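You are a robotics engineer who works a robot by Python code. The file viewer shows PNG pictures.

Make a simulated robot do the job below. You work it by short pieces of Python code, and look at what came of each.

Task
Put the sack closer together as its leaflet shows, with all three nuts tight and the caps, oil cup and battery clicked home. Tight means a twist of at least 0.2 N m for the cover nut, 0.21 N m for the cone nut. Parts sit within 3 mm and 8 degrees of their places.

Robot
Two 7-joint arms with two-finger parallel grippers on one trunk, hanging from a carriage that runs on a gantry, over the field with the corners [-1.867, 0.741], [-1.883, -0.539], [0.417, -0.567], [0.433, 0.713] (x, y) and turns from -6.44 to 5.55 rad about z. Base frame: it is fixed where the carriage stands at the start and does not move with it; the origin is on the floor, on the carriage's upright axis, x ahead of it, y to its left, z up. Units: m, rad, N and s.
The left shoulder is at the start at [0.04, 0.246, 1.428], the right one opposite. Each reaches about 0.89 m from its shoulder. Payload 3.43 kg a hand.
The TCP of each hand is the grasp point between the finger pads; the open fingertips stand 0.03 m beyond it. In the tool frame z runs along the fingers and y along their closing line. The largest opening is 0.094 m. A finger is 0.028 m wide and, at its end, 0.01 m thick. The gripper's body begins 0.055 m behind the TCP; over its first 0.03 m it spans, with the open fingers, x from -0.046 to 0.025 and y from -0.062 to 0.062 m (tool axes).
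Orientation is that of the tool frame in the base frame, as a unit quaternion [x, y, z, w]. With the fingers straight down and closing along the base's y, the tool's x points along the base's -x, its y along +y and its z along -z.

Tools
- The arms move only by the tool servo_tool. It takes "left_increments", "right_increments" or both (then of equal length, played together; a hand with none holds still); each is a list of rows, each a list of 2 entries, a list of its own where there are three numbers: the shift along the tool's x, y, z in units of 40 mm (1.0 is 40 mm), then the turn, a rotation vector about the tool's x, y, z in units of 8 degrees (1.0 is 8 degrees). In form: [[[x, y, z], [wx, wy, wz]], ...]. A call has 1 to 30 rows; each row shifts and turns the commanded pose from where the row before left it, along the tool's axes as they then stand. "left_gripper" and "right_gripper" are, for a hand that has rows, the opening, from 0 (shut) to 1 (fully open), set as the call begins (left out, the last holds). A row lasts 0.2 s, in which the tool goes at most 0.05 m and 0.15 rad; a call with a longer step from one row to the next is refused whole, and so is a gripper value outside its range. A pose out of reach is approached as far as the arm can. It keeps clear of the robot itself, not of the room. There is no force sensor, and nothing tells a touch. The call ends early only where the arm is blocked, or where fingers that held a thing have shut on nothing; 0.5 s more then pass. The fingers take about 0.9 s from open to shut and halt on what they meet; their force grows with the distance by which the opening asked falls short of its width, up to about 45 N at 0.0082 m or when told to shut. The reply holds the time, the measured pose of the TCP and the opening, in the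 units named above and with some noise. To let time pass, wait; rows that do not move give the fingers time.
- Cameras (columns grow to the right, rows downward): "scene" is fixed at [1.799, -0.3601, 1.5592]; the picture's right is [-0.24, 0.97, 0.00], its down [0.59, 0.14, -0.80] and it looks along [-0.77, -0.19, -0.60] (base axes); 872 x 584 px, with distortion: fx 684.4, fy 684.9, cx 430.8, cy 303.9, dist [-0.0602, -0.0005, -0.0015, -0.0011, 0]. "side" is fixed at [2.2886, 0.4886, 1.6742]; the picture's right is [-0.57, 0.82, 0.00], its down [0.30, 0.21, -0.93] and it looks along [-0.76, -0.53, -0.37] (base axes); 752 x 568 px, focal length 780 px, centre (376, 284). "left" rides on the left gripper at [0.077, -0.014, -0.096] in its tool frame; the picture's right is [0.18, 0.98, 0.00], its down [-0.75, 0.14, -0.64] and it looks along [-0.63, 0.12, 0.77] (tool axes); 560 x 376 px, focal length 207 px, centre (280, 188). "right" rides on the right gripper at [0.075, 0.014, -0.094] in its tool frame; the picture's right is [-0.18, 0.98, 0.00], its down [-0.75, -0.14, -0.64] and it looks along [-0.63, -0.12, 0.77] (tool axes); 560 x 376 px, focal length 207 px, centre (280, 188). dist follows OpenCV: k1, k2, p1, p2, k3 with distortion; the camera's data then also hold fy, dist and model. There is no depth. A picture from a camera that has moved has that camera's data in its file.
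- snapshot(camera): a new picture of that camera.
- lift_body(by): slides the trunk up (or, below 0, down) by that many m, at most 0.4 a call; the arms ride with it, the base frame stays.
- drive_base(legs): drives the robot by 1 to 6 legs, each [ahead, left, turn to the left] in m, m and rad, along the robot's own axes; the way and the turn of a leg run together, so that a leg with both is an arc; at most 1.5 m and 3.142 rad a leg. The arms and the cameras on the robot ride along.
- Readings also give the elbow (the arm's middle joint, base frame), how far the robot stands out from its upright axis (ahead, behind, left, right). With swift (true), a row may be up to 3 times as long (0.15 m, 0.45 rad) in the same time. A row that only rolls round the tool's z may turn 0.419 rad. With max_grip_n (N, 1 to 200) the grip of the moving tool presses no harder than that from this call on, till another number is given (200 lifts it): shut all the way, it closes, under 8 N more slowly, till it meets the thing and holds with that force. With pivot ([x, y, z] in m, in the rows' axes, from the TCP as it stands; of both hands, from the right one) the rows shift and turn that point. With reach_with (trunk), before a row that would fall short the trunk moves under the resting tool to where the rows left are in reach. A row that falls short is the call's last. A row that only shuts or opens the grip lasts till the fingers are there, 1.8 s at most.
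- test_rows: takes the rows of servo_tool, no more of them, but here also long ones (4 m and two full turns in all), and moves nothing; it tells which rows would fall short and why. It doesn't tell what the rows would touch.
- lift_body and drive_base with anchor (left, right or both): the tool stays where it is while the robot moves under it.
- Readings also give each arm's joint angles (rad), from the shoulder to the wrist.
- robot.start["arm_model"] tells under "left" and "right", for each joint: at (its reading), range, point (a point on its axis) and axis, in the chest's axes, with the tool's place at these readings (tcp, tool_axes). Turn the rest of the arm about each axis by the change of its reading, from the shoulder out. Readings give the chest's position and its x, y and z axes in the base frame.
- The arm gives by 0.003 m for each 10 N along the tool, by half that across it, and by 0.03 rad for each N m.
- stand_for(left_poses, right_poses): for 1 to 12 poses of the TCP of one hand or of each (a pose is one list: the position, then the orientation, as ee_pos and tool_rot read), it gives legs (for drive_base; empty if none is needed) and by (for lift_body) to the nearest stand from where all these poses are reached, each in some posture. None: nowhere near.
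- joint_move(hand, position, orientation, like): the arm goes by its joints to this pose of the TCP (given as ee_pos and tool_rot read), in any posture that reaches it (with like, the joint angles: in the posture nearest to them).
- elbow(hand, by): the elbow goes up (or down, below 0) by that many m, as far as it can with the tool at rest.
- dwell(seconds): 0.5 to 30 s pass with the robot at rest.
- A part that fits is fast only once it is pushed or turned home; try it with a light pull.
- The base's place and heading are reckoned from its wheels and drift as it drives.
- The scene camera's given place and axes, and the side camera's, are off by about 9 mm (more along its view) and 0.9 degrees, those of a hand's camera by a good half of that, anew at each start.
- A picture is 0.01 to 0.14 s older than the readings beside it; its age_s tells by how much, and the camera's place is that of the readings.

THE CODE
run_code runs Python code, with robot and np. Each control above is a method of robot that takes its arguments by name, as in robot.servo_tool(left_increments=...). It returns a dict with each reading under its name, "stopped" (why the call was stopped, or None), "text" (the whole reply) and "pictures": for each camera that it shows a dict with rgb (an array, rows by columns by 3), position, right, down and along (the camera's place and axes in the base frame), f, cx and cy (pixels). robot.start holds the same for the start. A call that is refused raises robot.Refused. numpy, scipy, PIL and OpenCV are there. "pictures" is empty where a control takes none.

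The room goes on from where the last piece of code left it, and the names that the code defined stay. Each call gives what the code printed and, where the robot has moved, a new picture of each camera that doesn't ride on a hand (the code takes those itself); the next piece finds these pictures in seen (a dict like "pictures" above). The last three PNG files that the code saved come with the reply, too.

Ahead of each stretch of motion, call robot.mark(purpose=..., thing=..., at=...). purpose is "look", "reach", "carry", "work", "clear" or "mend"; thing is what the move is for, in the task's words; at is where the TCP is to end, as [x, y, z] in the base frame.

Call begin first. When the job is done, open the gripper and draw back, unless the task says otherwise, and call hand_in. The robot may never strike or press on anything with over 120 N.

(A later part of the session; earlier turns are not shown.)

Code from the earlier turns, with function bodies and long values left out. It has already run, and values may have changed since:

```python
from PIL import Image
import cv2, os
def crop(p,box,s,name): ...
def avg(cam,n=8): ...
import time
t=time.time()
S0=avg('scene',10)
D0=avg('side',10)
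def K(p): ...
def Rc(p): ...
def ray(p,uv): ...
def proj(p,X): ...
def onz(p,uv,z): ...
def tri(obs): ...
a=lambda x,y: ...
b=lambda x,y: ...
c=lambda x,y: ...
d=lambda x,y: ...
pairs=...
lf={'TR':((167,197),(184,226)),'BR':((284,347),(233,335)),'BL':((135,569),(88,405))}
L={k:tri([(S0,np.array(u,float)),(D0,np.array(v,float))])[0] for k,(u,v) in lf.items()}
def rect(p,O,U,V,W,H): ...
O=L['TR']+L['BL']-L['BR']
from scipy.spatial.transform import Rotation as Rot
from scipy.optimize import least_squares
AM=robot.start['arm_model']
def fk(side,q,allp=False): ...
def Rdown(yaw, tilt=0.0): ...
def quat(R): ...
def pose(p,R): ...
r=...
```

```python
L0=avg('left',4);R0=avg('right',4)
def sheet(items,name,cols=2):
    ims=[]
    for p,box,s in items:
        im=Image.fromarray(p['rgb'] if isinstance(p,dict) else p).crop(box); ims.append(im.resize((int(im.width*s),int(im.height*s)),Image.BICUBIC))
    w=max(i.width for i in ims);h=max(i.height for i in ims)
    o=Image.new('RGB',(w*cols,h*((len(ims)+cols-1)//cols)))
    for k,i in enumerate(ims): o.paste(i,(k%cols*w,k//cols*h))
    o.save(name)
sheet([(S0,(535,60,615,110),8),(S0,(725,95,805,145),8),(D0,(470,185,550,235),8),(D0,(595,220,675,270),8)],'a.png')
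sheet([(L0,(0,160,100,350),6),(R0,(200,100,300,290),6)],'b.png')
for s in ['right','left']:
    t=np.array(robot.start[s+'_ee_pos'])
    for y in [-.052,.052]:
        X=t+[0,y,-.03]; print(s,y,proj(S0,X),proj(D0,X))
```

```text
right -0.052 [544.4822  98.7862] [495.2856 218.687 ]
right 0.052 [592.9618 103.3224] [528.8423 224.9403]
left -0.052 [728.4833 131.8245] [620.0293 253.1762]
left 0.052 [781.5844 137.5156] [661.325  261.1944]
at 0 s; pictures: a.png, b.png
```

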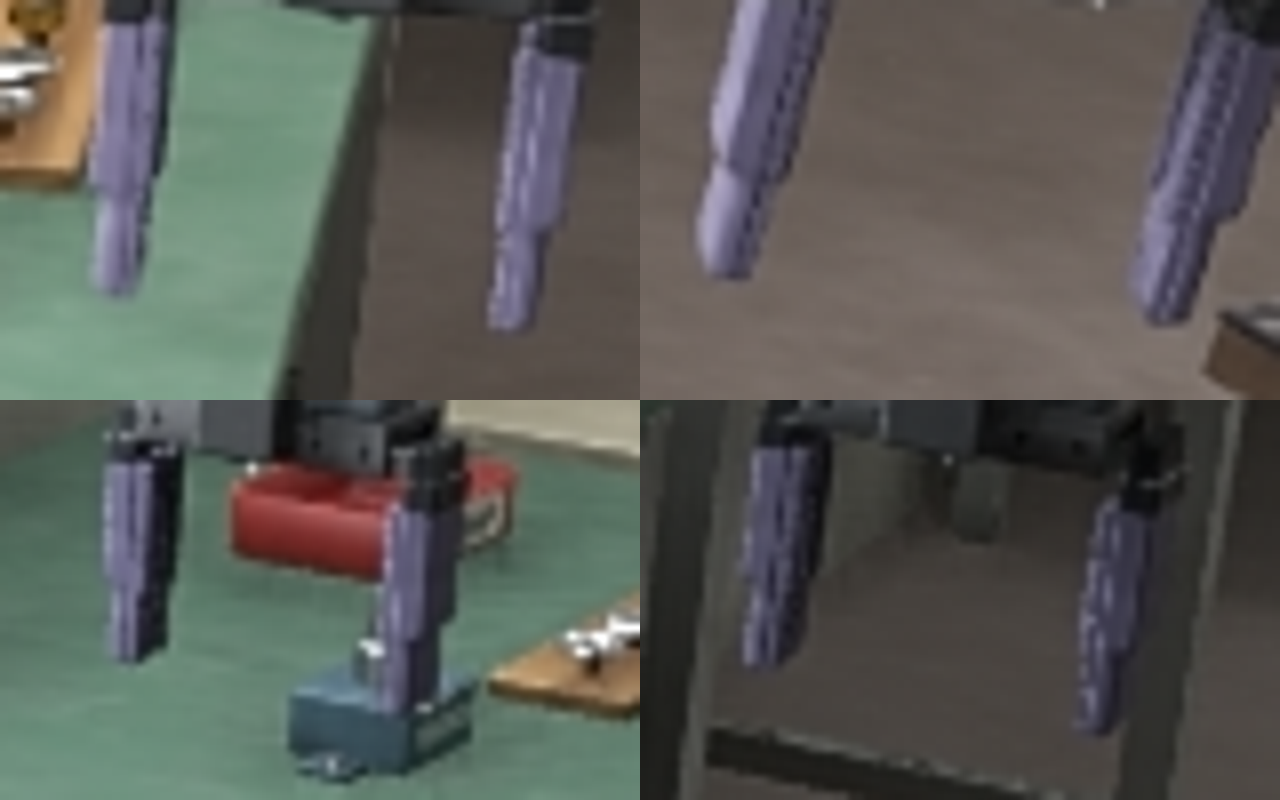

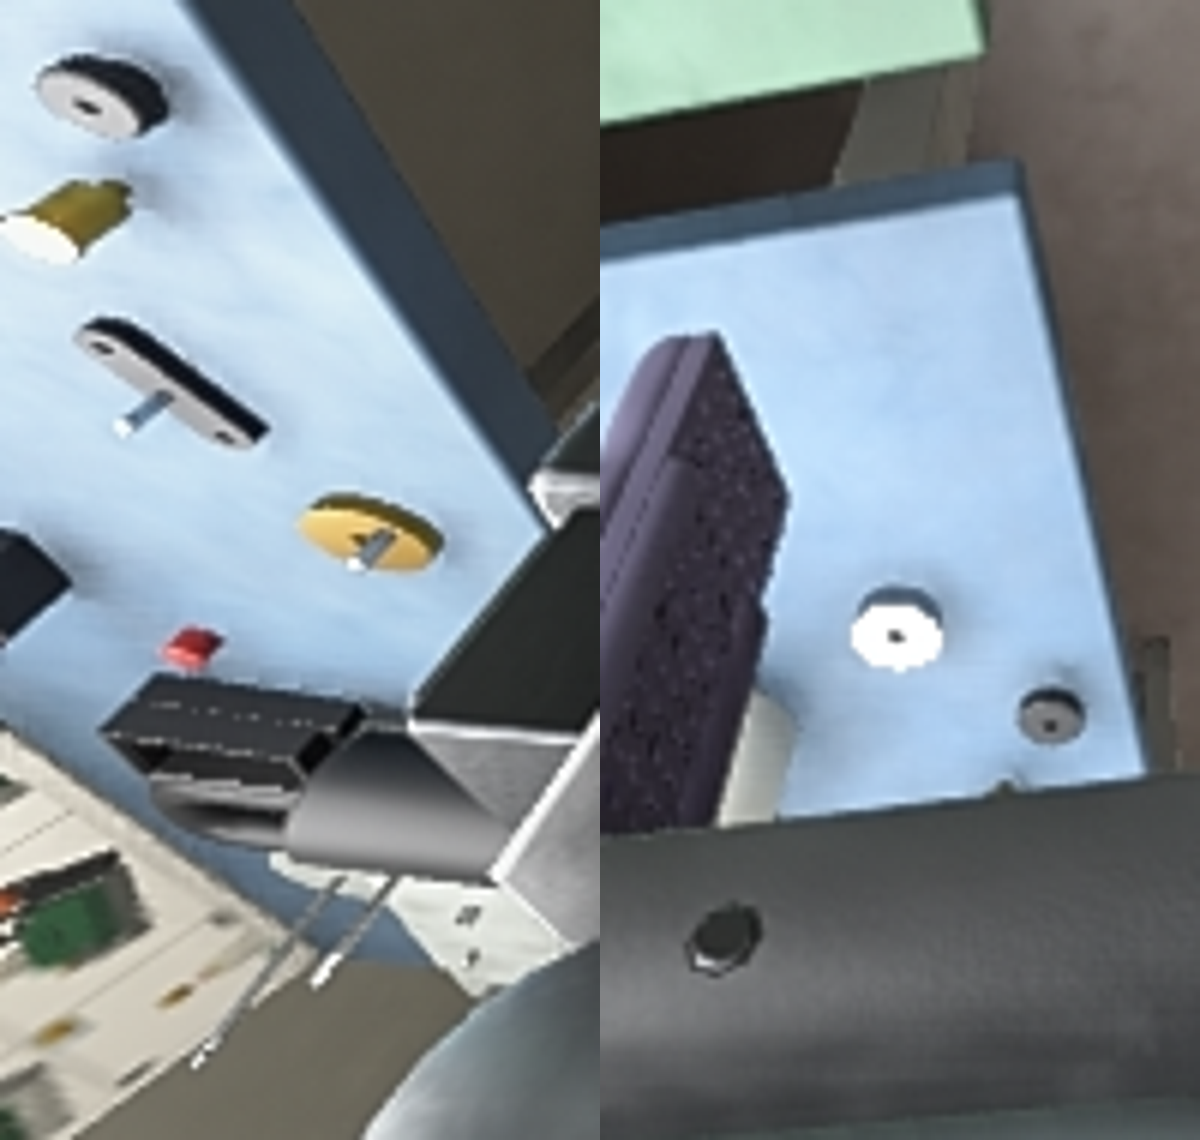

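```python
def adj(p,x):
    q=dict(p); R=Rc(p)@Rot.from_rotvec(x[3:6]).as_matrix()
    q['position']=p['position']+Rc(p)@x[:3]; q['right'],q['down'],q['along']=R.T; return q
obs=[]
for k,(u,v) in pairs.items():
    if k=='crankp': u=np.array([285+981/5,175+636/5])
    obs+= [(0,k,u),(1,k,v)]
for k,(u,v) in lf.items(): obs+=[(0,k,np.array(u,float)),(1,k,np.array(v,float))]
l=lambda x,y:np.array([x/6,160+y/6]); r_=lambda x,y:np.array([200+(x-600)/6,100+y/6])
obs+=[(2,'nutR',l(88,106)),(2,'oil',l(40,238)),(2,'leverpin',l(122,427)),(2,'crankp',l(356,565)),(2,'studA_top',l(318,984)),(2,'spindle_top',l(197,1062)),(2,'tray2',l(101,735)),
      (3,'grey',r_(896,636)),(3,'nutR',r_(1050,723))]
names=sorted({o[1] for o in obs}); cams=[S0,D0,L0,R0]
X0=np.array([tri([(cams[c_],u) for c_,k,u in obs if k==n and c_<2])[0] for n in names])
tr=np.array(robot.start['right_ee_pos']);tl=np.array(robot.start['left_ee_pos'])
fixed=[(0,tr+[.012,-.051,-.03],(535+116/8,60+295/8)),(0,tr+[.012,.051,-.03],(535+510/8,60+331/8)),
(0,tl+[.012,-.051,-.03],(725+(722-640)/8,95+278/8)),(0,tl+[.012,.051,-.03],(725+(1168-640)/8,95+325/8)),
(1,tr+[.012,-.051,-.03],(470+125/8,185+262/8)),(1,tr+[.012,.051,-.03],(470+395/8,185+312/8)),
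(1,tl+[.012,-.051,-.03],(595+(762-640)/8,220+268/8)),(1,tl+[.012,.051,-.03],(595+(1092-640)/8,220+335/8))]
ix={n:i for i,n in enumerate(names)}
def res(x):
    cs=[adj(cams[i],x[6*i:6*i+6]) for i in range(4)]; X=x[24:].reshape(-1,3); r=[]
    for c_,k,u in obs: r+=list((proj(cs[c_],X[ix[k]])-u)/.4)
    for c_,P_,u in fixed: r+=list((proj(cs[c_],P_)-u)/.8)
    for i in range(4):
        s=1 if i<2 else .55
        r+=list(x[6*i:6*i+3]/(np.array([.005,.005,.008])*s))+list(x[6*i+3:6*i+6]/(.009*s))
    g=lambda n:X[ix[n]]
    for a_,b_ in [('nutL','nutR'),('batt','covercorner'),('batt','covercorner2'),('studA_bot','studB_bot'),('studA_top','studB_top'),('BL','BR'),('p1','p2')]:
        r.append((g(a_)[2]-g(b_)[2])/.0007)
    for n in ['spindle','studA','studB']: r+=list((g(n+'_top')-g(n+'_bot'))[:2]/.0005)
    return np.array(r)
sol=least_squares(res,np.r_[np.zeros(24),X0.ravel()],loss='soft_l1')
print(sol.cost,sol.x[:24].reshape(4,6))
W={n:sol.x[24:].reshape(-1,3)[i] for n,i in ix.items()}
for n in names: print(n,W[n])
CAL={'scene':sol.x[:6],'side':sol.x[6:12],'left':sol.x[12:18],'right':sol.x[18:24]}
S=adj(S0,CAL['scene']);D=adj(D0,CAL['side'])
print('tension unit',tri([(S,(517,59)),(D,(519,207))]),'green corner',tri([(S,(547,186)),(D,(484,289))]),'leaf2 top',tri([(S,(346,46)),(D,(361,169))]),tri([(S,(400,3)),(D,(428,148))]),'leaf2 bot',tri([(S,(410,157)),(D,(395,255))]))
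for uv in [(440+840/4,520/4),(440+1180/4,553/4)]:
    v=ray(D,uv); print('trunk bottom',D['position']+v*(0.1-D['position'][0])/v[0])
```

```text
16.250395680835396 [[ 0.0026  0.0016  0.0036 -0.0032 -0.0093  0.0003]
 [ 0.0012  0.0002  0.0029 -0.0036  0.0098 -0.0073]
 [-0.0004 -0.001  -0.0008 -0.001  -0.005   0.0059]
 [-0.0028  0.0027 -0.0022 -0.0039 -0.0035 -0.0001]]
BL [ 1.4543 -0.8126  0.8217]
BR [ 1.0348 -0.8035  0.8219]
TR [ 1.0334 -0.9526  1.0795]
batt [ 0.951  -0.6818  0.821 ]
blue [ 0.8034 -0.6613  0.8307]
cone_top [ 0.6072 -0.6102  0.9029]
conenut [ 0.675  -0.6265  0.8318]
covercorner [ 0.6251 -0.6651  0.8209]
covercorner2 [ 0.6351 -0.8366  0.8209]
coverh1 [ 0.6213 -0.8216  0.8619]
crank [ 0.8754 -0.5207  0.8276]
crankp [ 0.8666 -0.5078  0.8437]
crankpin [ 1.183  -0.5721  0.8762]
grey [ 0.5682 -0.5266  0.8324]
leverpin [ 0.7811 -0.5475  0.8432]
link1 [ 0.7793 -0.8778  0.8285]
nutL [ 0.6791 -0.869   0.8332]
nutR [ 0.6246 -0.4805  0.8332]
oil [ 0.6742 -0.5109  0.8461]
oilsock [ 1.3278 -0.6126  0.8774]
p1 [ 1.2586 -0.6017  0.8757]
p2 [ 1.2668 -0.5493  0.8756]
spindle_bot [ 1.2442 -0.6899  0.8371]
spindle_top [ 1.2443 -0.69    0.9313]
studA_bot [ 1.1423 -0.5933  0.8683]
studA_top [ 1.1423 -0.5932  0.9199]
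studB_bot [ 1.295  -0.5458  0.8681]
studB_top [ 1.2948 -0.5459  0.92  ]
tray1 [ 1.0854 -0.6958  0.8527]
tray2 [ 1.0335 -0.6876  0.8525]
tension unit (array([-0.2068, -0.6098,  0.9101]), [array([-0.5,  3.9]), array([ 0.7, -3. ])]) green corner (array([ 0.3593, -0.4498,  0.8128]), [array([-0.3,  1.2]), array([ 0.4, -0.9])]) leaf2 top (array([ 0.3009, -0.9387,  1.0846]), [array([ 0. , -0.5]), array([-0.1,  0.3])]) (array([-0.0834, -0.9221,  1.0896]), [array([ 0. , -0.3]), array([-0. ,  0.2])]) leaf2 bot (array([ 0.3252, -0.7864,  0.8346]), [array([-0.1,  0.2]), array([ 0.1, -0.1])])
trunk bottom [ 0.1    -0.1101  1.2762]
trunk bottom [0.1    0.1078 1.2802]
at 0 s; pictures: none, as the robot has not moved
```

```python
ZT=0.821
e=lambda x,y:np.array([285+x/5,175+y/5])
M0={'link1':onz(S,e(85,398),ZT+.006),'link2':onz(S,e(175,506),ZT+.006),'lev1':onz(S,e(911,477),ZT+.006),'lev2':onz(S,e(924,561),ZT+.006),
'red':onz(S,e(477,833),ZT+.012),'covh1':onz(S,e(349,146),ZT+.041),'covh2':onz(S,e(721,94),ZT+.041),
'b1':onz(S,e(236,624),ZT+.048),'b2':onz(S,e(424,666),ZT+.048),'b3':onz(S,e(470,592),ZT+.048),'b4':onz(S,e(292,554),ZT+.048)}
for k,v in M0.items(): print(k,v)
def fkf(side,q):
    # fast model from the zero posture
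    s=1 if side=='left' else -1
    R=np.eye(3);p=np.array([.04,.2462*s,0]);pts=[]
    for i in range(7):
        p=p+R@OFF[i]; pts.append(p); R=R@cv2.Rodrigues(AX[side][i]*q[i])[0]
    return p+R@np.array([0,0,-.135]),R@np.diag([-1,1,-1.]),np.array(pts)
OFF=np.array([[0,0,0],[0,0,0],[0,0,-.1016],[.0313,0,-.2372],[-.0313,0,-.283],[0,0,-.0782],[0,0,-.055]])
AX={}
for side in ['left','right']:
    m=AM[side];R=np.eye(3);A=[]
    for i in range(7):
        ax=np.array(m['axis'][i]);A.append(np.round(R@ax)); R=R@Rot.from_rotvec(-ax*m['at'][i]).as_matrix()
    AX[side]=np.array(A); print(side,AX[side].tolist(),fkf(side,m['at'])[0])
LIM=np.array(AM['left']['range'])
def ik(side,p,R,q0,free7=False,it=60,center=0.0):
    q=np.array(q0,float); mid=LIM.mean(1); half=(LIM[:,1]-LIM[:,0])/2
    for n in range(it):
        Rr=np.eye(3);pp=np.array([.04,.2462*(1 if side=='left' else -1),0]);pts=[];axs=[]
        for i in range(7):
            pp=pp+Rr@OFF[i];pts.append(pp);axs.append(Rr@AX[side][i]);Rr=Rr@cv2.Rodrigues(AX[side][i]*q[i])[0]
        P_=pp+Rr@np.array([0,0,-.135]);Rt=Rr@np.diag([-1,1,-1.]);pts=np.array(pts);axs=np.array(axs)
        J=np.vstack([np.cross(axs,P_-pts).T,axs.T*.3])
        er=np.cross(Rt[:,2],R[:,2]) if free7 else cv2.Rodrigues(R@Rt.T)[0][:,0]
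        err=np.r_[p-P_,er*.3]
        if free7: J=J[:5];err=err[:5]
        Ji=J.T@np.linalg.inv(J@J.T+1e-5*np.eye(len(J)))
        dq=Ji@err
        if center and n<it-8:
            u=(q-mid)/half; dq+=(np.eye(7)-Ji@J)@(-center*u**5/half)
        dq*=min(1,.4/(np.abs(dq).max()+1e-9)); q=np.clip(q+dq,LIM[:,0],LIM[:,1])
        if not center and np.linalg.norm(err)<1e-5: break
    return q,np.linalg.norm(err)+(0 if Rt[:,2]@R[:,2]>0 else 1)
T={'lever':[.79,-.545,.853],'crank':[.875,-.52,.853],'link':[.82,-.845,.853],'blue':[.803,-.661,.853],'red':[M0['red'][0],M0['red'][1],.853],'cover':[.58,-.75,.895],'nutL':[.679,-.869,.855],'nutR':[.625,-.48,.855],'batt':[.93,-.72,.87],'oil':[.674,-.511,.86],'cone':[.607,-.61,.89],'cnut':[.675,-.627,.853],
'Plever':[1.263,-.575,.90],'PstudA':[1.142,-.593,.94],'PstudB':[1.295,-.546,.94],'Poil':[1.328,-.613,.91],'Pbatt':[1.055,-.65,.88],'Pcone':[1.244,-.69,.91]}
rng=np.random.default_rng(0)
def tochest(p,st): 
    return Rot.from_euler('z',-st[2]).apply(np.array(p)-[st[0],st[1],st[3]])
def best(side,p,st,n=6):
    out=(-1,None)
    for k in range(n):
        q0=LIM[:,0]+rng.random(7)*(LIM[:,1]-LIM[:,0])
        q,er=ik(side,tochest(p,st),Rdown(0),q0,True,50,1.0)
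        m=np.minimum(q-LIM[:,0],LIM[:,1]-q)[:6].min()
        if er<1e-3 and m>out[0]: out=(m,q)
    return out
t=time.time()
for side,h in [('left',-1.48),('right',1.35)]:
    print(side)
    for k,p in T.items():
        s=''
        for z in [1.25,1.35,1.45]:
            m,q=best(side,p,[.417,-.565,h,z]); s+=' | %.2f %s'%(m,None if q is None else np.round(q[:6],1))
        print(k,s)
print(time.time()-t)
```

```text
link1 [ 0.7777 -0.8786  0.827 ]
link2 [ 0.838  -0.8172  0.827 ]
lev1 [ 0.7547 -0.5554  0.827 ]
lev2 [ 0.8061 -0.5399  0.827 ]
red [ 0.9963 -0.6492  0.833 ]
covh1 [ 0.6233 -0.8212  0.862 ]
covh2 [ 0.5436 -0.6825  0.862 ]
b1 [ 0.9529 -0.7455  0.869 ]
b2 [ 0.9597 -0.6771  0.869 ]
b3 [ 0.9171 -0.6748  0.869 ]
b4 [ 0.9107 -0.741   0.869 ]
left [[0.0, -1.0, 0.0], [1.0, 0.0, -0.0], [0.0, -0.0, 1.0], [-0.0, -1.0, -0.0], [1.0, -0.0, -0.0], [-0.0, -1.0, -0.0], [0.0, -0.0, 1.0]] [ 0.391  -0.0298 -0.3878]
right [[0.0, -1.0, 0.0], [-1.0, 0.0, -0.0], [0.0, 0.0, -1.0], [0.0, -1.0, 0.0], [-1.0, 0.0, -0.0], [-0.0, -1.0, 0.0], [-0.0, 0.0, -1.0]] [ 0.3397 -0.4129 -0.3742]
left
lever  | -1.00 None | 0.18 [-0.2  1.6 -1.5  2.3  0.2 -0.7] | 0.50 [-0.3  1.3 -1.3  2.   0.1 -0.7]
crank  | 0.08 [ 2.2  1.   1.9  2.4  0.7 -0.4] | 0.33 [ 2.4  1.4  2.   2.2  0.3 -0.4] | 0.63 [-0.2  1.5 -1.5  1.9  0.1 -0.4]
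link  | 0.24 [ 1.3  1.4 -1.7  2.2 -1.2 -0.3] | 0.44 [ 0.9  1.2 -1.5  1.9 -1.  -0.4] | 0.63 [ 0.6  1.1 -1.4  1.6 -0.8 -0.5]
blue  | -1.00 None | 0.18 [ 2.7  1.6  2.4  2.3 -0.5 -0.7] | 0.54 [-0.3  1.3 -0.9  2.  -0.5 -0.7]
red  | 0.42 [ 1.8  0.5  2.1  2.1  0.9 -0.1] | 0.61 [ 0.   1.8 -1.3  1.9 -0.3 -0.1] | 0.90 [-0.1  1.5 -1.1  1.6 -0.3 -0.1]
cover  | -1.00 None | 0.19 [ 1.3  0.5 -2.2  2.3 -1.2 -0.6] | 0.46 [-0.5  0.3 -0.6  2.1  0.7 -1.5]
nutL  | 0.29 [ 1.6  0.9 -2.1  2.2 -1.2 -0.3] | 0.37 [ 1.1  0.9 -1.9  2.  -1.1 -0.5] | 0.49 [ 0.7  0.8 -1.6  1.7 -1.  -0.6]
nutR  | -1.00 None | 0.19 [-0.6  1.  -1.5  2.3  1.2 -1. ] | 0.50 [-0.4  0.9 -1.6  2.   0.7 -1. ]
batt  | 0.27 [ 0.6  1.9 -1.3  2.2 -0.9 -0.2] | 0.48 [ 0.3  1.7 -1.3  2.  -0.7 -0.3] | 0.77 [-0.2  1.4 -0.8  1.7 -0.6 -0.3]
oil  | -1.00 None | 0.12 [-0.4  1.2 -1.6  2.4  0.9 -1. ] | 0.43 [-0.3  1.1 -1.5  2.1  0.4 -0.9]
cone  | -1.00 None | 0.02 [ 1.2  0.2 -2.5  2.5 -1.3 -1. ] | 0.32 [-0.1  1.  -1.3  2.2 -0.2 -1.2]
cnut  | -1.00 None | 0.12 [ 0.1  1.2 -1.3  2.4 -0.7 -1.1] | 0.44 [-0.2  1.1 -1.2  2.1 -0.3 -1. ]
Plever  | 0.66 [-0.   1.9 -1.4  1.2 -0.2  0.7] | 0.48 [ 0.2  0.8  1.3  0.8  0.8 -1.5] | 0.37 [ 0.2  1.2 -1.7  0.4 -0.2  0.8]
PstudA  | 0.60 [2.2 0.8 1.8 1.7 0.9 0.3] | 0.60 [ 0.4  2.  -1.6  1.6 -0.4  0.3] | 0.87 [-0.   1.7 -1.4  1.4 -0.2  0.3]
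PstudB  | 0.71 [ 0.3  1.9 -1.5  0.9 -0.6  0.8] | 0.49 [ 0.2  0.9  1.4  0.6  0.8 -1.5] | -1.00 None
Poil  | 0.40 [ 0.4  1.1  1.1  0.5  0.6 -1.6] | -1.00 None | -1.00 None
Pbatt  | 0.55 [2.  0.6 2.  2.  0.8 0.1] | 0.73 [ 0.4  1.8 -1.5  1.8 -0.5  0. ] | 0.99 [-0.1  1.6 -1.1  1.5 -0.3  0. ]
Pcone  | 0.47 [ 0.2  1.8 -1.   1.1 -1.   0.5] | 0.50 [ 0.3  1.5 -1.   0.8 -1.   0.4] | 0.55 [ 0.3  0.7  1.2  0.6  0.4 -1.3]
right
lever  | -1.00 None | 0.18 [-0.2  1.6 -1.1  2.3 -0.4 -0.7] | 0.50 [-0.1  1.3 -1.2  2.  -0.3 -0.7]
crank  | 0.09 [ 1.7  0.2  2.3  2.4  0.9 -0.4] | 0.33 [ 0.3  1.7 -1.4  2.2 -0.5 -0.5] | 0.64 [-0.   1.4 -1.2  1.9 -0.4 -0.5]
link  | 0.35 [ 2.1  1.5  1.5  2.2  1.1 -0.2] | 0.57 [-0.5  1.5 -1.9  1.9  0.9 -0.3] | 0.66 [-0.5  1.3 -1.7  1.7  0.7 -0.3]
blue  | -1.00 None | 0.22 [-0.3  1.7 -1.5  2.3  0.3 -0.6] | 0.54 [-0.2  1.4 -1.5  2.   0.2 -0.6]
red  | 0.41 [ 2.1  0.9  2.   2.1  0.7 -0.1] | 0.61 [ 0.1  1.8 -1.6  1.9 -0.  -0.1] | 0.82 [-0.3  1.5 -1.2  1.6 -0.  -0.1]
cover  | -1.00 None | 0.11 [-1.   0.9 -1.4  2.3  1.4 -0.7] | 0.40 [-0.7  0.9 -1.6  2.   1.1 -0.8]
nutL  | 0.24 [ 1.7  1.9  1.9  2.2  1.2 -0.3] | 0.43 [ 2.1  2.   1.7  2.   1.  -0.4] | 0.55 [-0.6  1.  -1.7  1.7  0.9 -0.5]
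nutR  | -1.00 None | 0.18 [ 0.9  0.7 -2.   2.3 -1.2 -1. ] | 0.50 [ 0.2  0.9 -1.4  2.  -0.7 -1.1]
batt  | 0.27 [ 2.2  1.   1.7  2.2  0.8 -0.2] | 0.47 [-0.3  1.8 -1.6  2.   0.4 -0.2] | 0.75 [-0.3  1.5 -1.5  1.8  0.3 -0.2]
oil  | -1.00 None | 0.12 [ 0.4  1.1 -1.5  2.4 -1.  -1. ] | 0.44 [-0.2  1.  -1.1  2.1 -0.5 -1. ]
cone  | -1.00 None | 0.03 [ 2.2  2.5  2.2  2.5  1.4 -1.1] | 0.33 [-0.3  1.  -1.5  2.2  0.6 -1.1]
cnut  | -1.00 None | 0.11 [-0.3  1.3 -1.6  2.4  0.6 -1. ] | 0.44 [-0.1  1.1 -1.6  2.1  0.3 -0.9]
Plever  | 0.75 [-0.1  1.8 -1.   1.1 -0.7  0.6] | 0.57 [ 0.4  1.5 -1.2  0.7 -0.9  0.5] | 0.40 [ 0.2  0.8  1.2  0.4  0.  -1.2]
PstudA  | 0.61 [2.2 0.7 1.8 1.7 0.9 0.3] | 0.61 [ 0.   2.  -1.3  1.6 -0.3  0.3] | 0.90 [ 0.3  1.7 -1.6  1.4 -0.4  0.3]
PstudB  | 0.67 [-0.5  1.9 -0.6  0.9 -0.7  0.8] | 0.49 [ 0.2  0.9  1.2  0.6 -0.8 -1.5] | -1.00 None
Poil  | 0.27 [-0.9  1.8 -0.6  0.7 -0.1  1. ] | -1.00 None | -1.00 None
Pbatt  | 0.56 [2.1 0.8 1.9 2.  0.8 0.1] | 0.68 [ 0.1  1.9 -1.6  1.8 -0.1  0.1] | 0.97 [ 0.1  1.6 -1.6  1.5 -0.1  0.1]
Pcone  | 0.61 [2.2 1.2 1.8 1.1 0.9 0.6] | 0.86 [-0.1  1.7 -1.4  1.  -0.   0.7] | 0.58 [-0.   1.3 -1.4  0.6 -0.2  0.7]
4.995087146759033
at 0 s; pictures: none, as the robot has not moved
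```

```python
rs=[robot.snapshot(camera='right') for _ in range(6)]
print(rs[0].keys())
for r in rs:
    p=r['pictures']['right']; print([float(x) for x in p['position']],[float(x) for x in p['along']],p['age_s'])
print(robot.start['right_ee_pos'],robot.start['right_tool_rot'],robot.start['right_joint angles'])
print([m for m in dir(robot) if not m.startswith('_')])
st=[.417,-.565,1.35,1.40]
for k in ['lever','link','Plever','nutL','nutR']:
    for yaw in [-180,-135,-90,-45,0,45,90,135]:
        q,er=ik('right',tochest(T[k],st),Rdown(np.radians(yaw)-st[2]),[0,1.5,-1.5,1.6,0,0,0],False,60,0)
        print(k,yaw,np.round(q,2),round(er,4))
print(robot.test_rows(right_increments=[[[0,0,-1],[0,0,0]]])['text'])
```

```text
dict_keys(['stopped', 'text', 'taken', 'pictures'])
[0.2646, -0.3972, 1.1484] [0.6319, -0.1177, -0.766] 0.1
[0.2646, -0.3972, 1.1484] [0.6319, -0.1177, -0.766] 0.1
[0.2646, -0.3972, 1.1484] [0.6319, -0.1177, -0.766] 0.1
[0.2646, -0.3972, 1.1484] [0.6319, -0.1177, -0.766] 0.1
[0.2646, -0.3972, 1.1484] [0.6319, -0.1177, -0.766] 0.1
[0.2646, -0.3972, 1.1484] [0.6319, -0.1177, -0.766] 0.1
[0.3391, -0.4122, 1.0532] [0.0, 1.0, 0.0, 0.0] [0.538, 1.351, -0.773, 2.056, -1.459, -0.271, 2.176]
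['Refused', 'start']
lever -180 [ 0.1   1.43 -1.42  2.18 -0.33 -0.72 -0.02] 0.0
lever -135 [ 0.11  1.43 -1.43  2.18 -0.33 -0.72 -0.81] 0.0
lever -90 [ 0.12  1.44 -1.45  2.18 -0.33 -0.72 -1.59] 0.0
lever -45 [ 0.14  1.44 -1.47  2.18 -0.33 -0.72 -2.37] 0.0
lever 0 [-0.19  1.42 -1.11  2.18 -0.36 -0.72  3.  ] 0.0282
lever 45 [ 0.06  1.43 -1.38  2.18 -0.33 -0.72  2.33] 0.0
lever 90 [ 0.07  1.43 -1.39  2.18 -0.33 -0.72  1.55] 0.0
lever 135 [ 0.08  1.43 -1.41  2.18 -0.33 -0.72  0.76] 0.0
link -180 [-0.41  1.37 -1.89  1.81  0.79 -0.36 -0.48] 0.0
link -135 [-0.41  1.37 -1.9   1.81  0.79 -0.36 -1.26] 0.0
link -90 [-0.4   1.36 -1.91  1.81  0.79 -0.36 -2.04] 0.0
link -45 [-0.39  1.36 -1.92  1.81  0.79 -0.36 -2.83] 0.0
link 0 [-0.49  1.37 -1.8   1.81  0.77 -0.35  2.65] 0.0
link 45 [-0.46  1.37 -1.83  1.81  0.78 -0.36  1.87] 0.0
link 90 [-0.43  1.37 -1.87  1.81  0.78 -0.36  1.09] 0.0
link 135 [-0.42  1.37 -1.88  1.81  0.79 -0.36  0.31] 0.0
Plever -180 [ 0.51  1.24 -1.35  0.37 -0.91  0.58 -0.93] 0.0
Plever -135 [ 0.5   1.27 -1.37  0.42 -0.88  0.58 -1.67] 0.0
Plever -90 [ 0.51  1.29 -1.4   0.46 -0.84  0.59 -2.41] 0.0
Plever -45 [ 0.6   1.35 -1.65  0.6  -0.68  0.64 -3.  ] 0.0
Plever 0 [ 0.5   1.27 -1.37  0.43 -0.87  0.58  2.26] 0.0
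Plever 45 [ 0.5   1.27 -1.37  0.43 -0.87  0.58  1.48] 0.0
Plever 90 [ 0.5   1.26 -1.36  0.41 -0.89  0.58  0.67] 0.0
Plever 135 [ 0.51  1.25 -1.35  0.38 -0.9   0.58 -0.14] 0.0
nutL -180 [-0.52  1.05 -1.95  1.82  1.09 -0.58 -0.75] 0.0
nutL -135 [-0.52  1.05 -1.96  1.82  1.09 -0.58 -1.53] 0.0
nutL -90 [-0.5   1.04 -1.98  1.82  1.1  -0.59 -2.31] 0.0
nutL -45 [-0.26  0.97 -2.32  1.8   1.22 -0.68 -3.  ] 0.0042
nutL 0 [-0.64  1.06 -1.8   1.83  1.04 -0.55  2.36] 0.0
nutL 45 [-0.58  1.06 -1.87  1.83  1.07 -0.56  1.59] 0.0
nutL 90 [-0.55  1.05 -1.91  1.83  1.08 -0.57  0.81] 0.0
nutL 135 [-0.53  1.05 -1.94  1.82  1.09 -0.58  0.03] 0.0
nutR -180 [ 0.11  0.87 -1.2   2.16 -1.09 -1.13  0.58] 0.0
nutR -135 [ 0.15  0.87 -1.24  2.16 -1.09 -1.12 -0.19] 0.0
nutR -90 [ 0.23  0.88 -1.34  2.17 -1.07 -1.11 -0.93] 0.0
nutR -45 [ 0.23  0.88 -1.34  2.17 -1.07 -1.1  -1.71] 0.0
nutR 0 [-0.53  0.62 -0.47  2.18 -0.93 -1.3   3.  ] 0.0
nutR 45 [ 0.01  0.85 -1.09  2.16 -1.11 -1.15  2.87] 0.0
nutR 90 [ 0.08  0.87 -1.16  2.16 -1.1  -1.14  2.12] 0.0
nutR 135 [ 0.11  0.87 -1.2   2.16 -1.09 -1.13  1.36] 0.0
every row is in reach
at 0 s; pictures: scene, side
```

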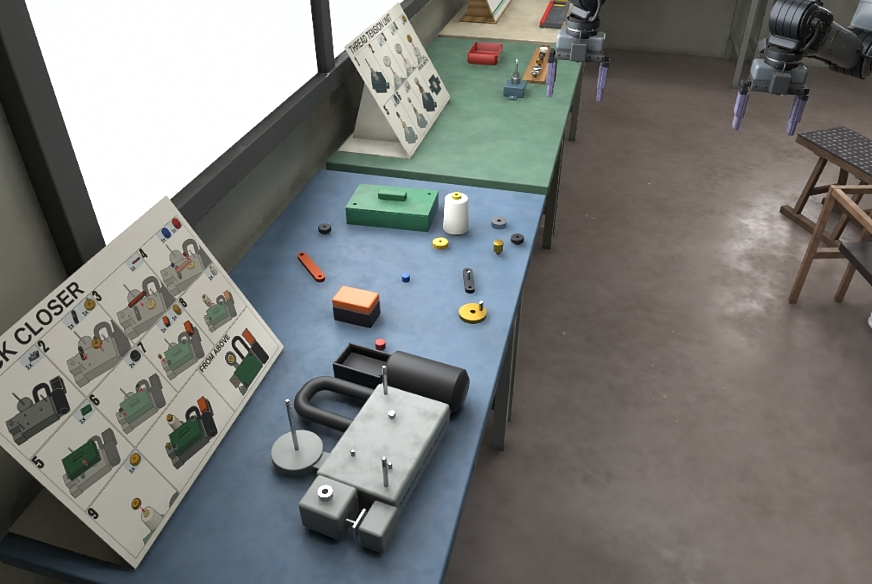

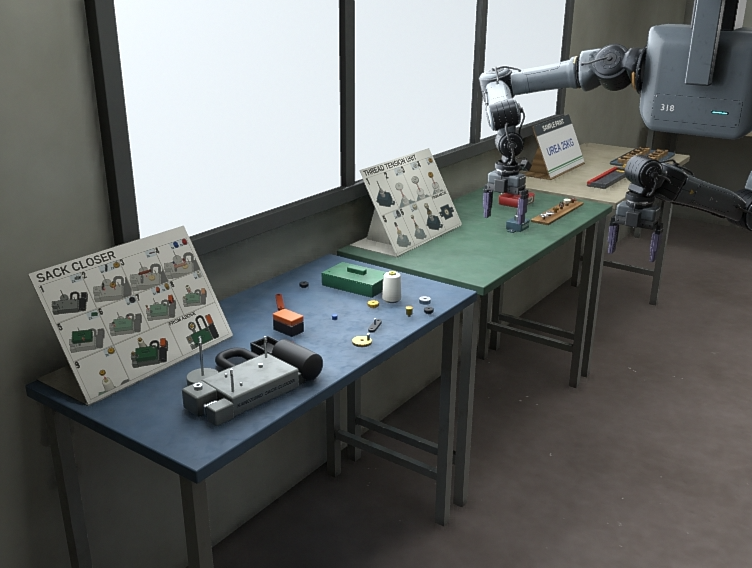

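```python
th=1.36; dd=np.array([.416,-.552])
al=Rot.from_euler('z',-th/2).apply([*dd,0])[:2]*(th/2)/np.sin(th/2)
robot.mark(purpose='reach',thing='lever of the sack closer',at=[0.89,-0.31,1.053])
last=robot.drive_base(legs=[[float(al[0]),float(al[1]),th]])
print(last['text']); print(last['pictures'].keys())
```

```text
clock: 4.3
left_ee_pos: [0.5239, -0.1782, 1.0401]
left_tool_rot: [-0.632, 0.775, 0.0, 0.001]
left_grip_width: 0.0938
left_joint angles: [0.183, -0.133, -0.663, 1.785, 0.024, -2.011, 0.653]
left_elbow: [0.266, -0.3993, 1.1022]
right_ee_pos: [0.8888, -0.3065, 1.0538]
right_tool_rot: [-0.632, 0.775, 0.0, 0.0]
right_grip_width: 0.0939
right_joint angles: [0.538, 1.351, -0.773, 2.056, -1.459, -0.271, 2.176]
right_elbow: [0.9962, -0.5647, 1.359]
trunk travel left (down, up): [-0.581, 0.2]
robot x, y, heading: [0.416, -0.5545, 1.371]
stands out: [0.445, 0.094, 0.311, 0.648]
chest position: [0.416, -0.5565, 1.4292]
chest axes: [[0.2008, 0.9796, -0.0001], [-0.9796, 0.2008, 0.0002], [0.0002, 0.0, 1.0]]
cut short: leg 1
dict_keys([])
at 4 s; pictures: scene, side
```

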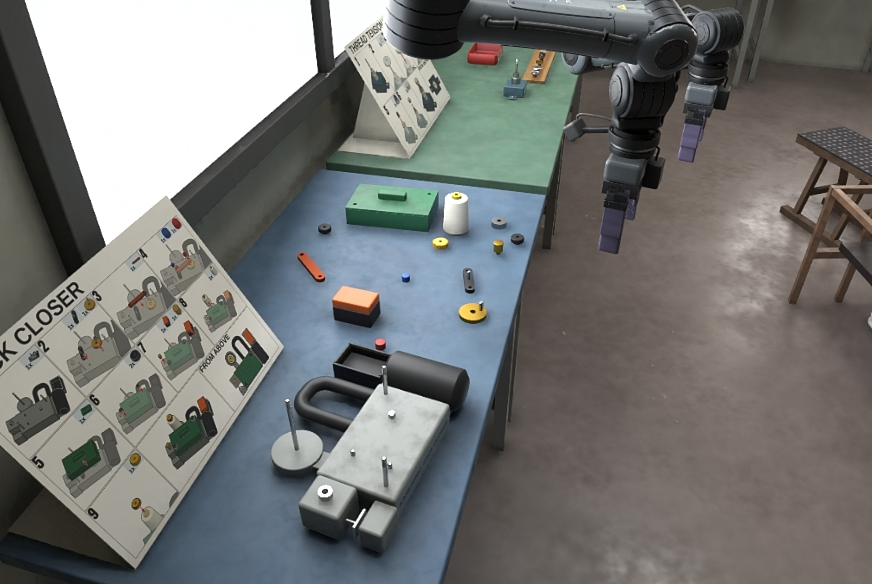

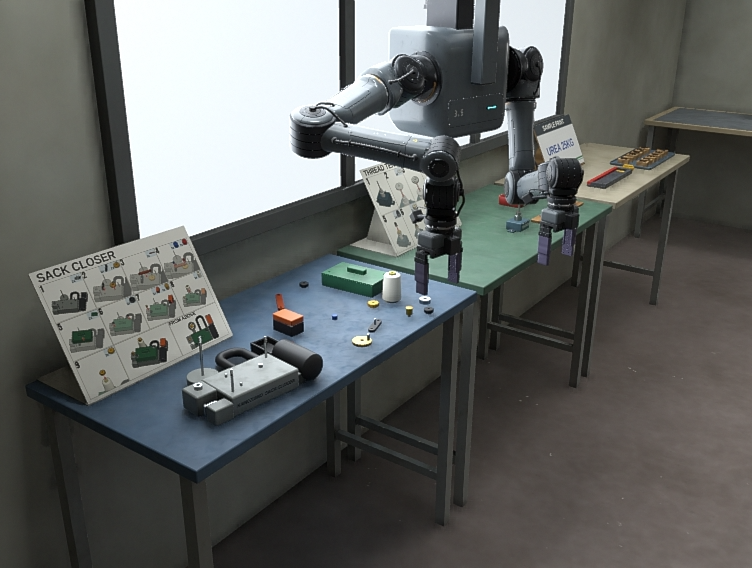

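```python
from scipy.spatial.transform import Slerp
def fkbase(r):
    P_,R_,_=fkf('right',r['right_joint angles']); C=np.array(r['chest axes']).T
    return np.array(r['chest position'])+C@P_,C@R_
def yawof(R): return np.degrees(np.arctan2(-R[1,0],-R[0,0]))
print(fkbase(last)[0],yawof(fkbase(last)[1]),yawof(Rot.from_quat(last['right_tool_rot']).as_matrix()))
CMD={'p':(np.array(last['right_ee_pos'])+fkbase(last)[0])/2,'yaw':78.41}
CMD['p'][2]=1.0535
LOG=[];PICS=[]
def Ry(y): return Rdown(np.radians(y))
def path(wps,v=.045,w=8.0,blend=.03,acc=.35):
    # wps: [x,y,z,yaw]; corners rounded, eased in and out
    pts=[np.r_[CMD['p'],CMD['yaw']]]+[np.array(x,float) for x in wps]
    dense=[pts[0]]
    for i in range(1,len(pts)-1):
        a_,b_,c_=pts[i-1],pts[i],pts[i+1]
        la=np.linalg.norm((a_-b_)[:3]);lc=np.linalg.norm((c_-b_)[:3])
        s0=b_+(a_-b_)*min(.5,blend/max(la,1e-9)); s1=b_+(c_-b_)*min(.5,blend/max(lc,1e-9))
        for t in np.linspace(0,1,12): dense.append((1-t)**2*s0+2*t*(1-t)*b_+t*t*s1)
    dense.append(pts[-1]); dense=np.array(dense); df=np.diff(dense,axis=0)
    s=np.r_[0,np.cumsum(np.maximum(np.linalg.norm(df[:,:3],axis=1)/v,np.abs(df[:,3])/w)+1e-9)]
    n=1
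    while True:
        sp=np.minimum(1,np.minimum(np.arange(1,n+1),np.arange(n,0,-1))*acc)
        if sp.sum()>=s[-1]-1e-6: break
        n+=1
    u=np.cumsum(sp)/sp.sum()*s[-1]
    return np.array([np.interp(u,s,dense[:,k]) for k in range(4)]).T
def torows(ps):
    p=CMD['p'].copy();y=CMD['yaw'];rows=[]
    for q in ps:
        d_=Ry(y).T@(q[:3]-p)/.04; d_[np.abs(d_)<1e-8]=0
        rows.append([[float(x) for x in d_],[0.,0.,float(-(q[3]-y)/8)]]); p=q[:3];y=q[3]
    return rows
def status(r,quiet=False):
    global last; last=r
    Rm=Rot.from_quat(r['right_tool_rot']).as_matrix(); pm=np.array(r['right_ee_pos']); pf,Rf=fkbase(r)
    LOG.append(dict(cmd=CMD['p'].copy(),yaw=CMD['yaw'],pm=pm,Rm=Rm,pf=pf,Rf=Rf,q=np.array(r['right_joint angles']),chest=np.array(r['chest position']),C=np.array(r['chest axes']).T,g=r['right_grip_width']))
    if not quiet:
        print('t',r['clock'],'cmd',CMD['p'],round(CMD['yaw'],1),'meas-cmd mm',np.round((pm-CMD['p'])*1e3,1),'fk',np.round((pf-CMD['p'])*1e3,1),'rot deg',np.round(np.degrees(Rot.from_matrix(Rm@Ry(CMD['yaw']).T).as_rotvec()),2),'grip',r['right_grip_width'],'\n   q',r['right_joint angles'],'chest z',r['chest position'][2],'stopped',r['stopped'])
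    known=('clock','left_','right_ee','right_tool','right_grip','right_joint','right_elbow','trunk travel','robot x','stands','chest')
    ex=[l_ for l_ in r['text'].split('\n') if not l_.startswith(known)]
    if ex: print('   !!',ex)
def test(wps,**k):
    print(robot.test_rows(right_increments=torows(path(wps,**k)))['text'])
def play(ps,grip=None,force=None,quiet=False,**kw):
    if grip is not None: kw['right_gripper']=float(grip)
    if force is not None: kw['max_grip_n']=force
    for i in range(0,len(ps),30):
        part=ps[i:i+30]
        r=robot.servo_tool(right_increments=torows(part),**kw)
        CMD['p']=np.array(part[-1][:3]);CMD['yaw']=float(part[-1][3]); status(r,quiet)
        if r['stopped']: raise RuntimeError('stopped: '+str(r['stopped']))
    return r
def go(wps,grip=None,force=None,quiet=False,**k):
    return play(path(wps,**k),grip,force,quiet)
def look(n=3,name='h.png',box=(0,0,560,376),s=2.5):
    p=avg('right',n); p['log']=LOG[-1]; p['id']=len(PICS); PICS.append(p)
    if name: crop(p,box,s,name)
    print('pic',p['id']); return p
status(last)
test([[.7805,-.5477,.93,196.8],[.7805,-.5477,.853,196.8]])
S1=adj(avg('scene',3),CAL['scene']);D1=adj(avg('side',3),CAL['side'])
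def draw(p,box,s,pts,name=None,lines=[]):
    im=Image.fromarray(p['rgb']).crop(box); im=np.array(im.resize((int(im.width*s),int(im.height*s)),Image.BICUBIC))
    for X in pts:
        u=(proj(p,X)-box[:2])*s; cv2.circle(im,(int(u[0]),int(u[1])),2,(255,0,0),-1)
    for Ln in lines:
        u=(proj(p,Ln)-box[:2])*s-.5; cv2.polylines(im,[np.round(u*16).astype(np.int32)],False,(0,255,0),1,cv2.LINE_AA,4)
    if name: Image.fromarray(im).save(name)
    return im
tips=[CMD['p']+Ry(CMD['yaw'])@[x,y,.03] for x in(-.014,.014) for y in(-.047,.047)]
Image.fromarray(np.hstack([draw(S1,(580,180,660,270),7,tips),draw(D1,(400,220,480,310),7,tips)])).save('a.png')
look()
```

```text
[ 0.8884 -0.3061  1.0551] 78.40333231523837 78.39337760616631
t 4.3 cmd [ 0.8886 -0.3063  1.0535] 78.4 meas-cmd mm [ 0.2 -0.2  0.3] fk [-0.2  0.2  1.6] rot deg [ 0.    0.   -0.02] grip 0.0939 
   q [0.538, 1.351, -0.773, 2.056, -1.459, -0.271, 2.176] chest z 1.4292 stopped None
   !! ['cut short: leg 1']
every row is in reach
pic 0
at 4 s; pictures: scene, side, a.png, h.png
```

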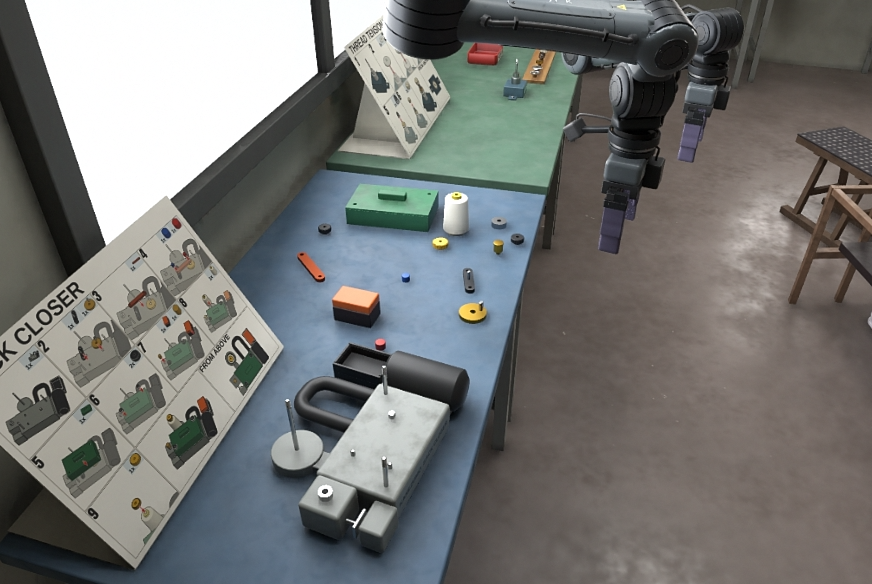

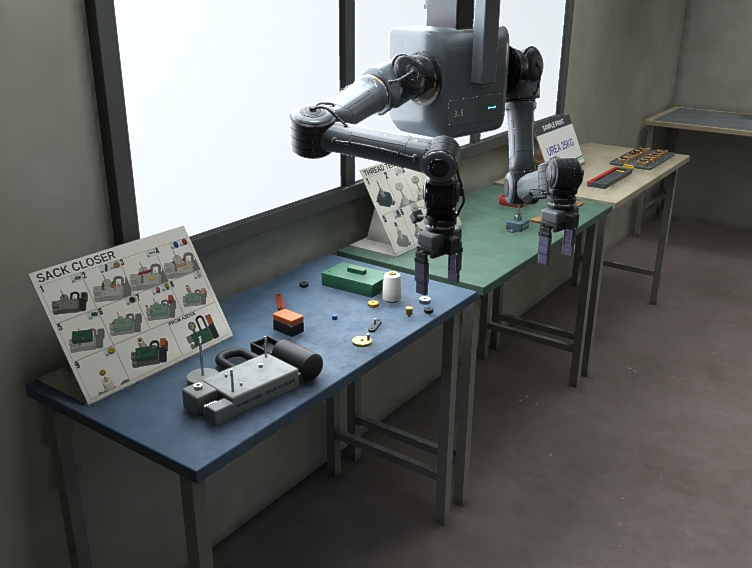

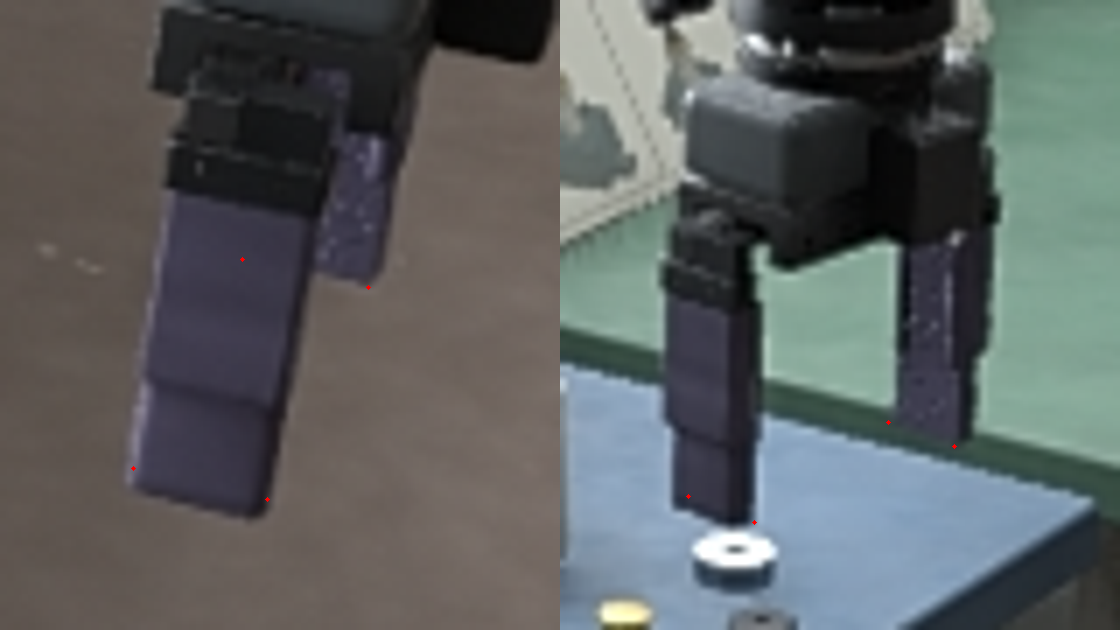

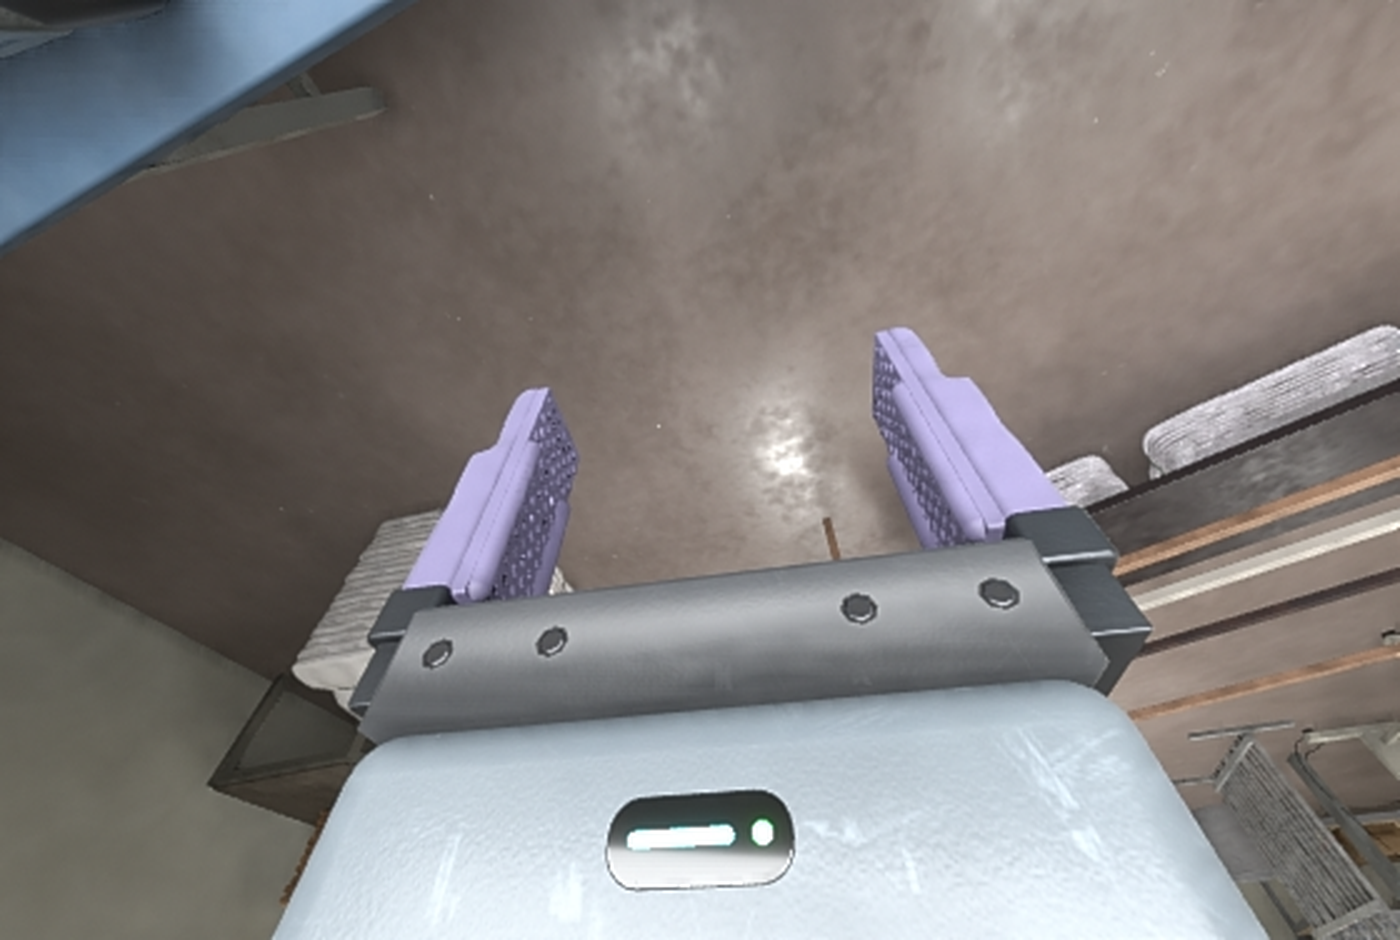

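```python
robot.mark(purpose='reach',thing='lever',at=[.7805,-.5477,.853])
go([[.825,-.46,.985,140]],grip=.75)
look(name='a.png')
go([[.7805,-.5477,.915,196.8]],grip=.45)
look(name='b.png')
```

```text
t 6.6 cmd [ 0.825 -0.46   0.985] 140.0 meas-cmd mm [-0.9  0.7 -1.1] fk [-0.8  1.  -0.3] rot deg [-0.04 -0.11 -0.13] grip 0.0712 
   q [0.229, 1.614, -1.112, 2.367, -0.841, -0.553, 1.049] chest z 1.4289 stopped None
   !! ["right joints allow a turn about the tool's z of: [1.92, -4.014]"]
pic 1
t 8.9 cmd [ 0.7805 -0.5477  0.915 ] 196.8 meas-cmd mm [ 0.7  0.2 -0.3] fk [-0.4  1.4  0.1] rot deg [ 0.03 -0.23  0.11] grip 0.0421 
   q [-0.028, 1.52, -1.346, 2.297, -0.271, -0.761, -0.321] chest z 1.4289 stopped None
   !! ["right joints allow a turn about the tool's z of: [3.316, -2.618]"]
pic 2
at 9 s; pictures: scene, side, a.png, b.png
```

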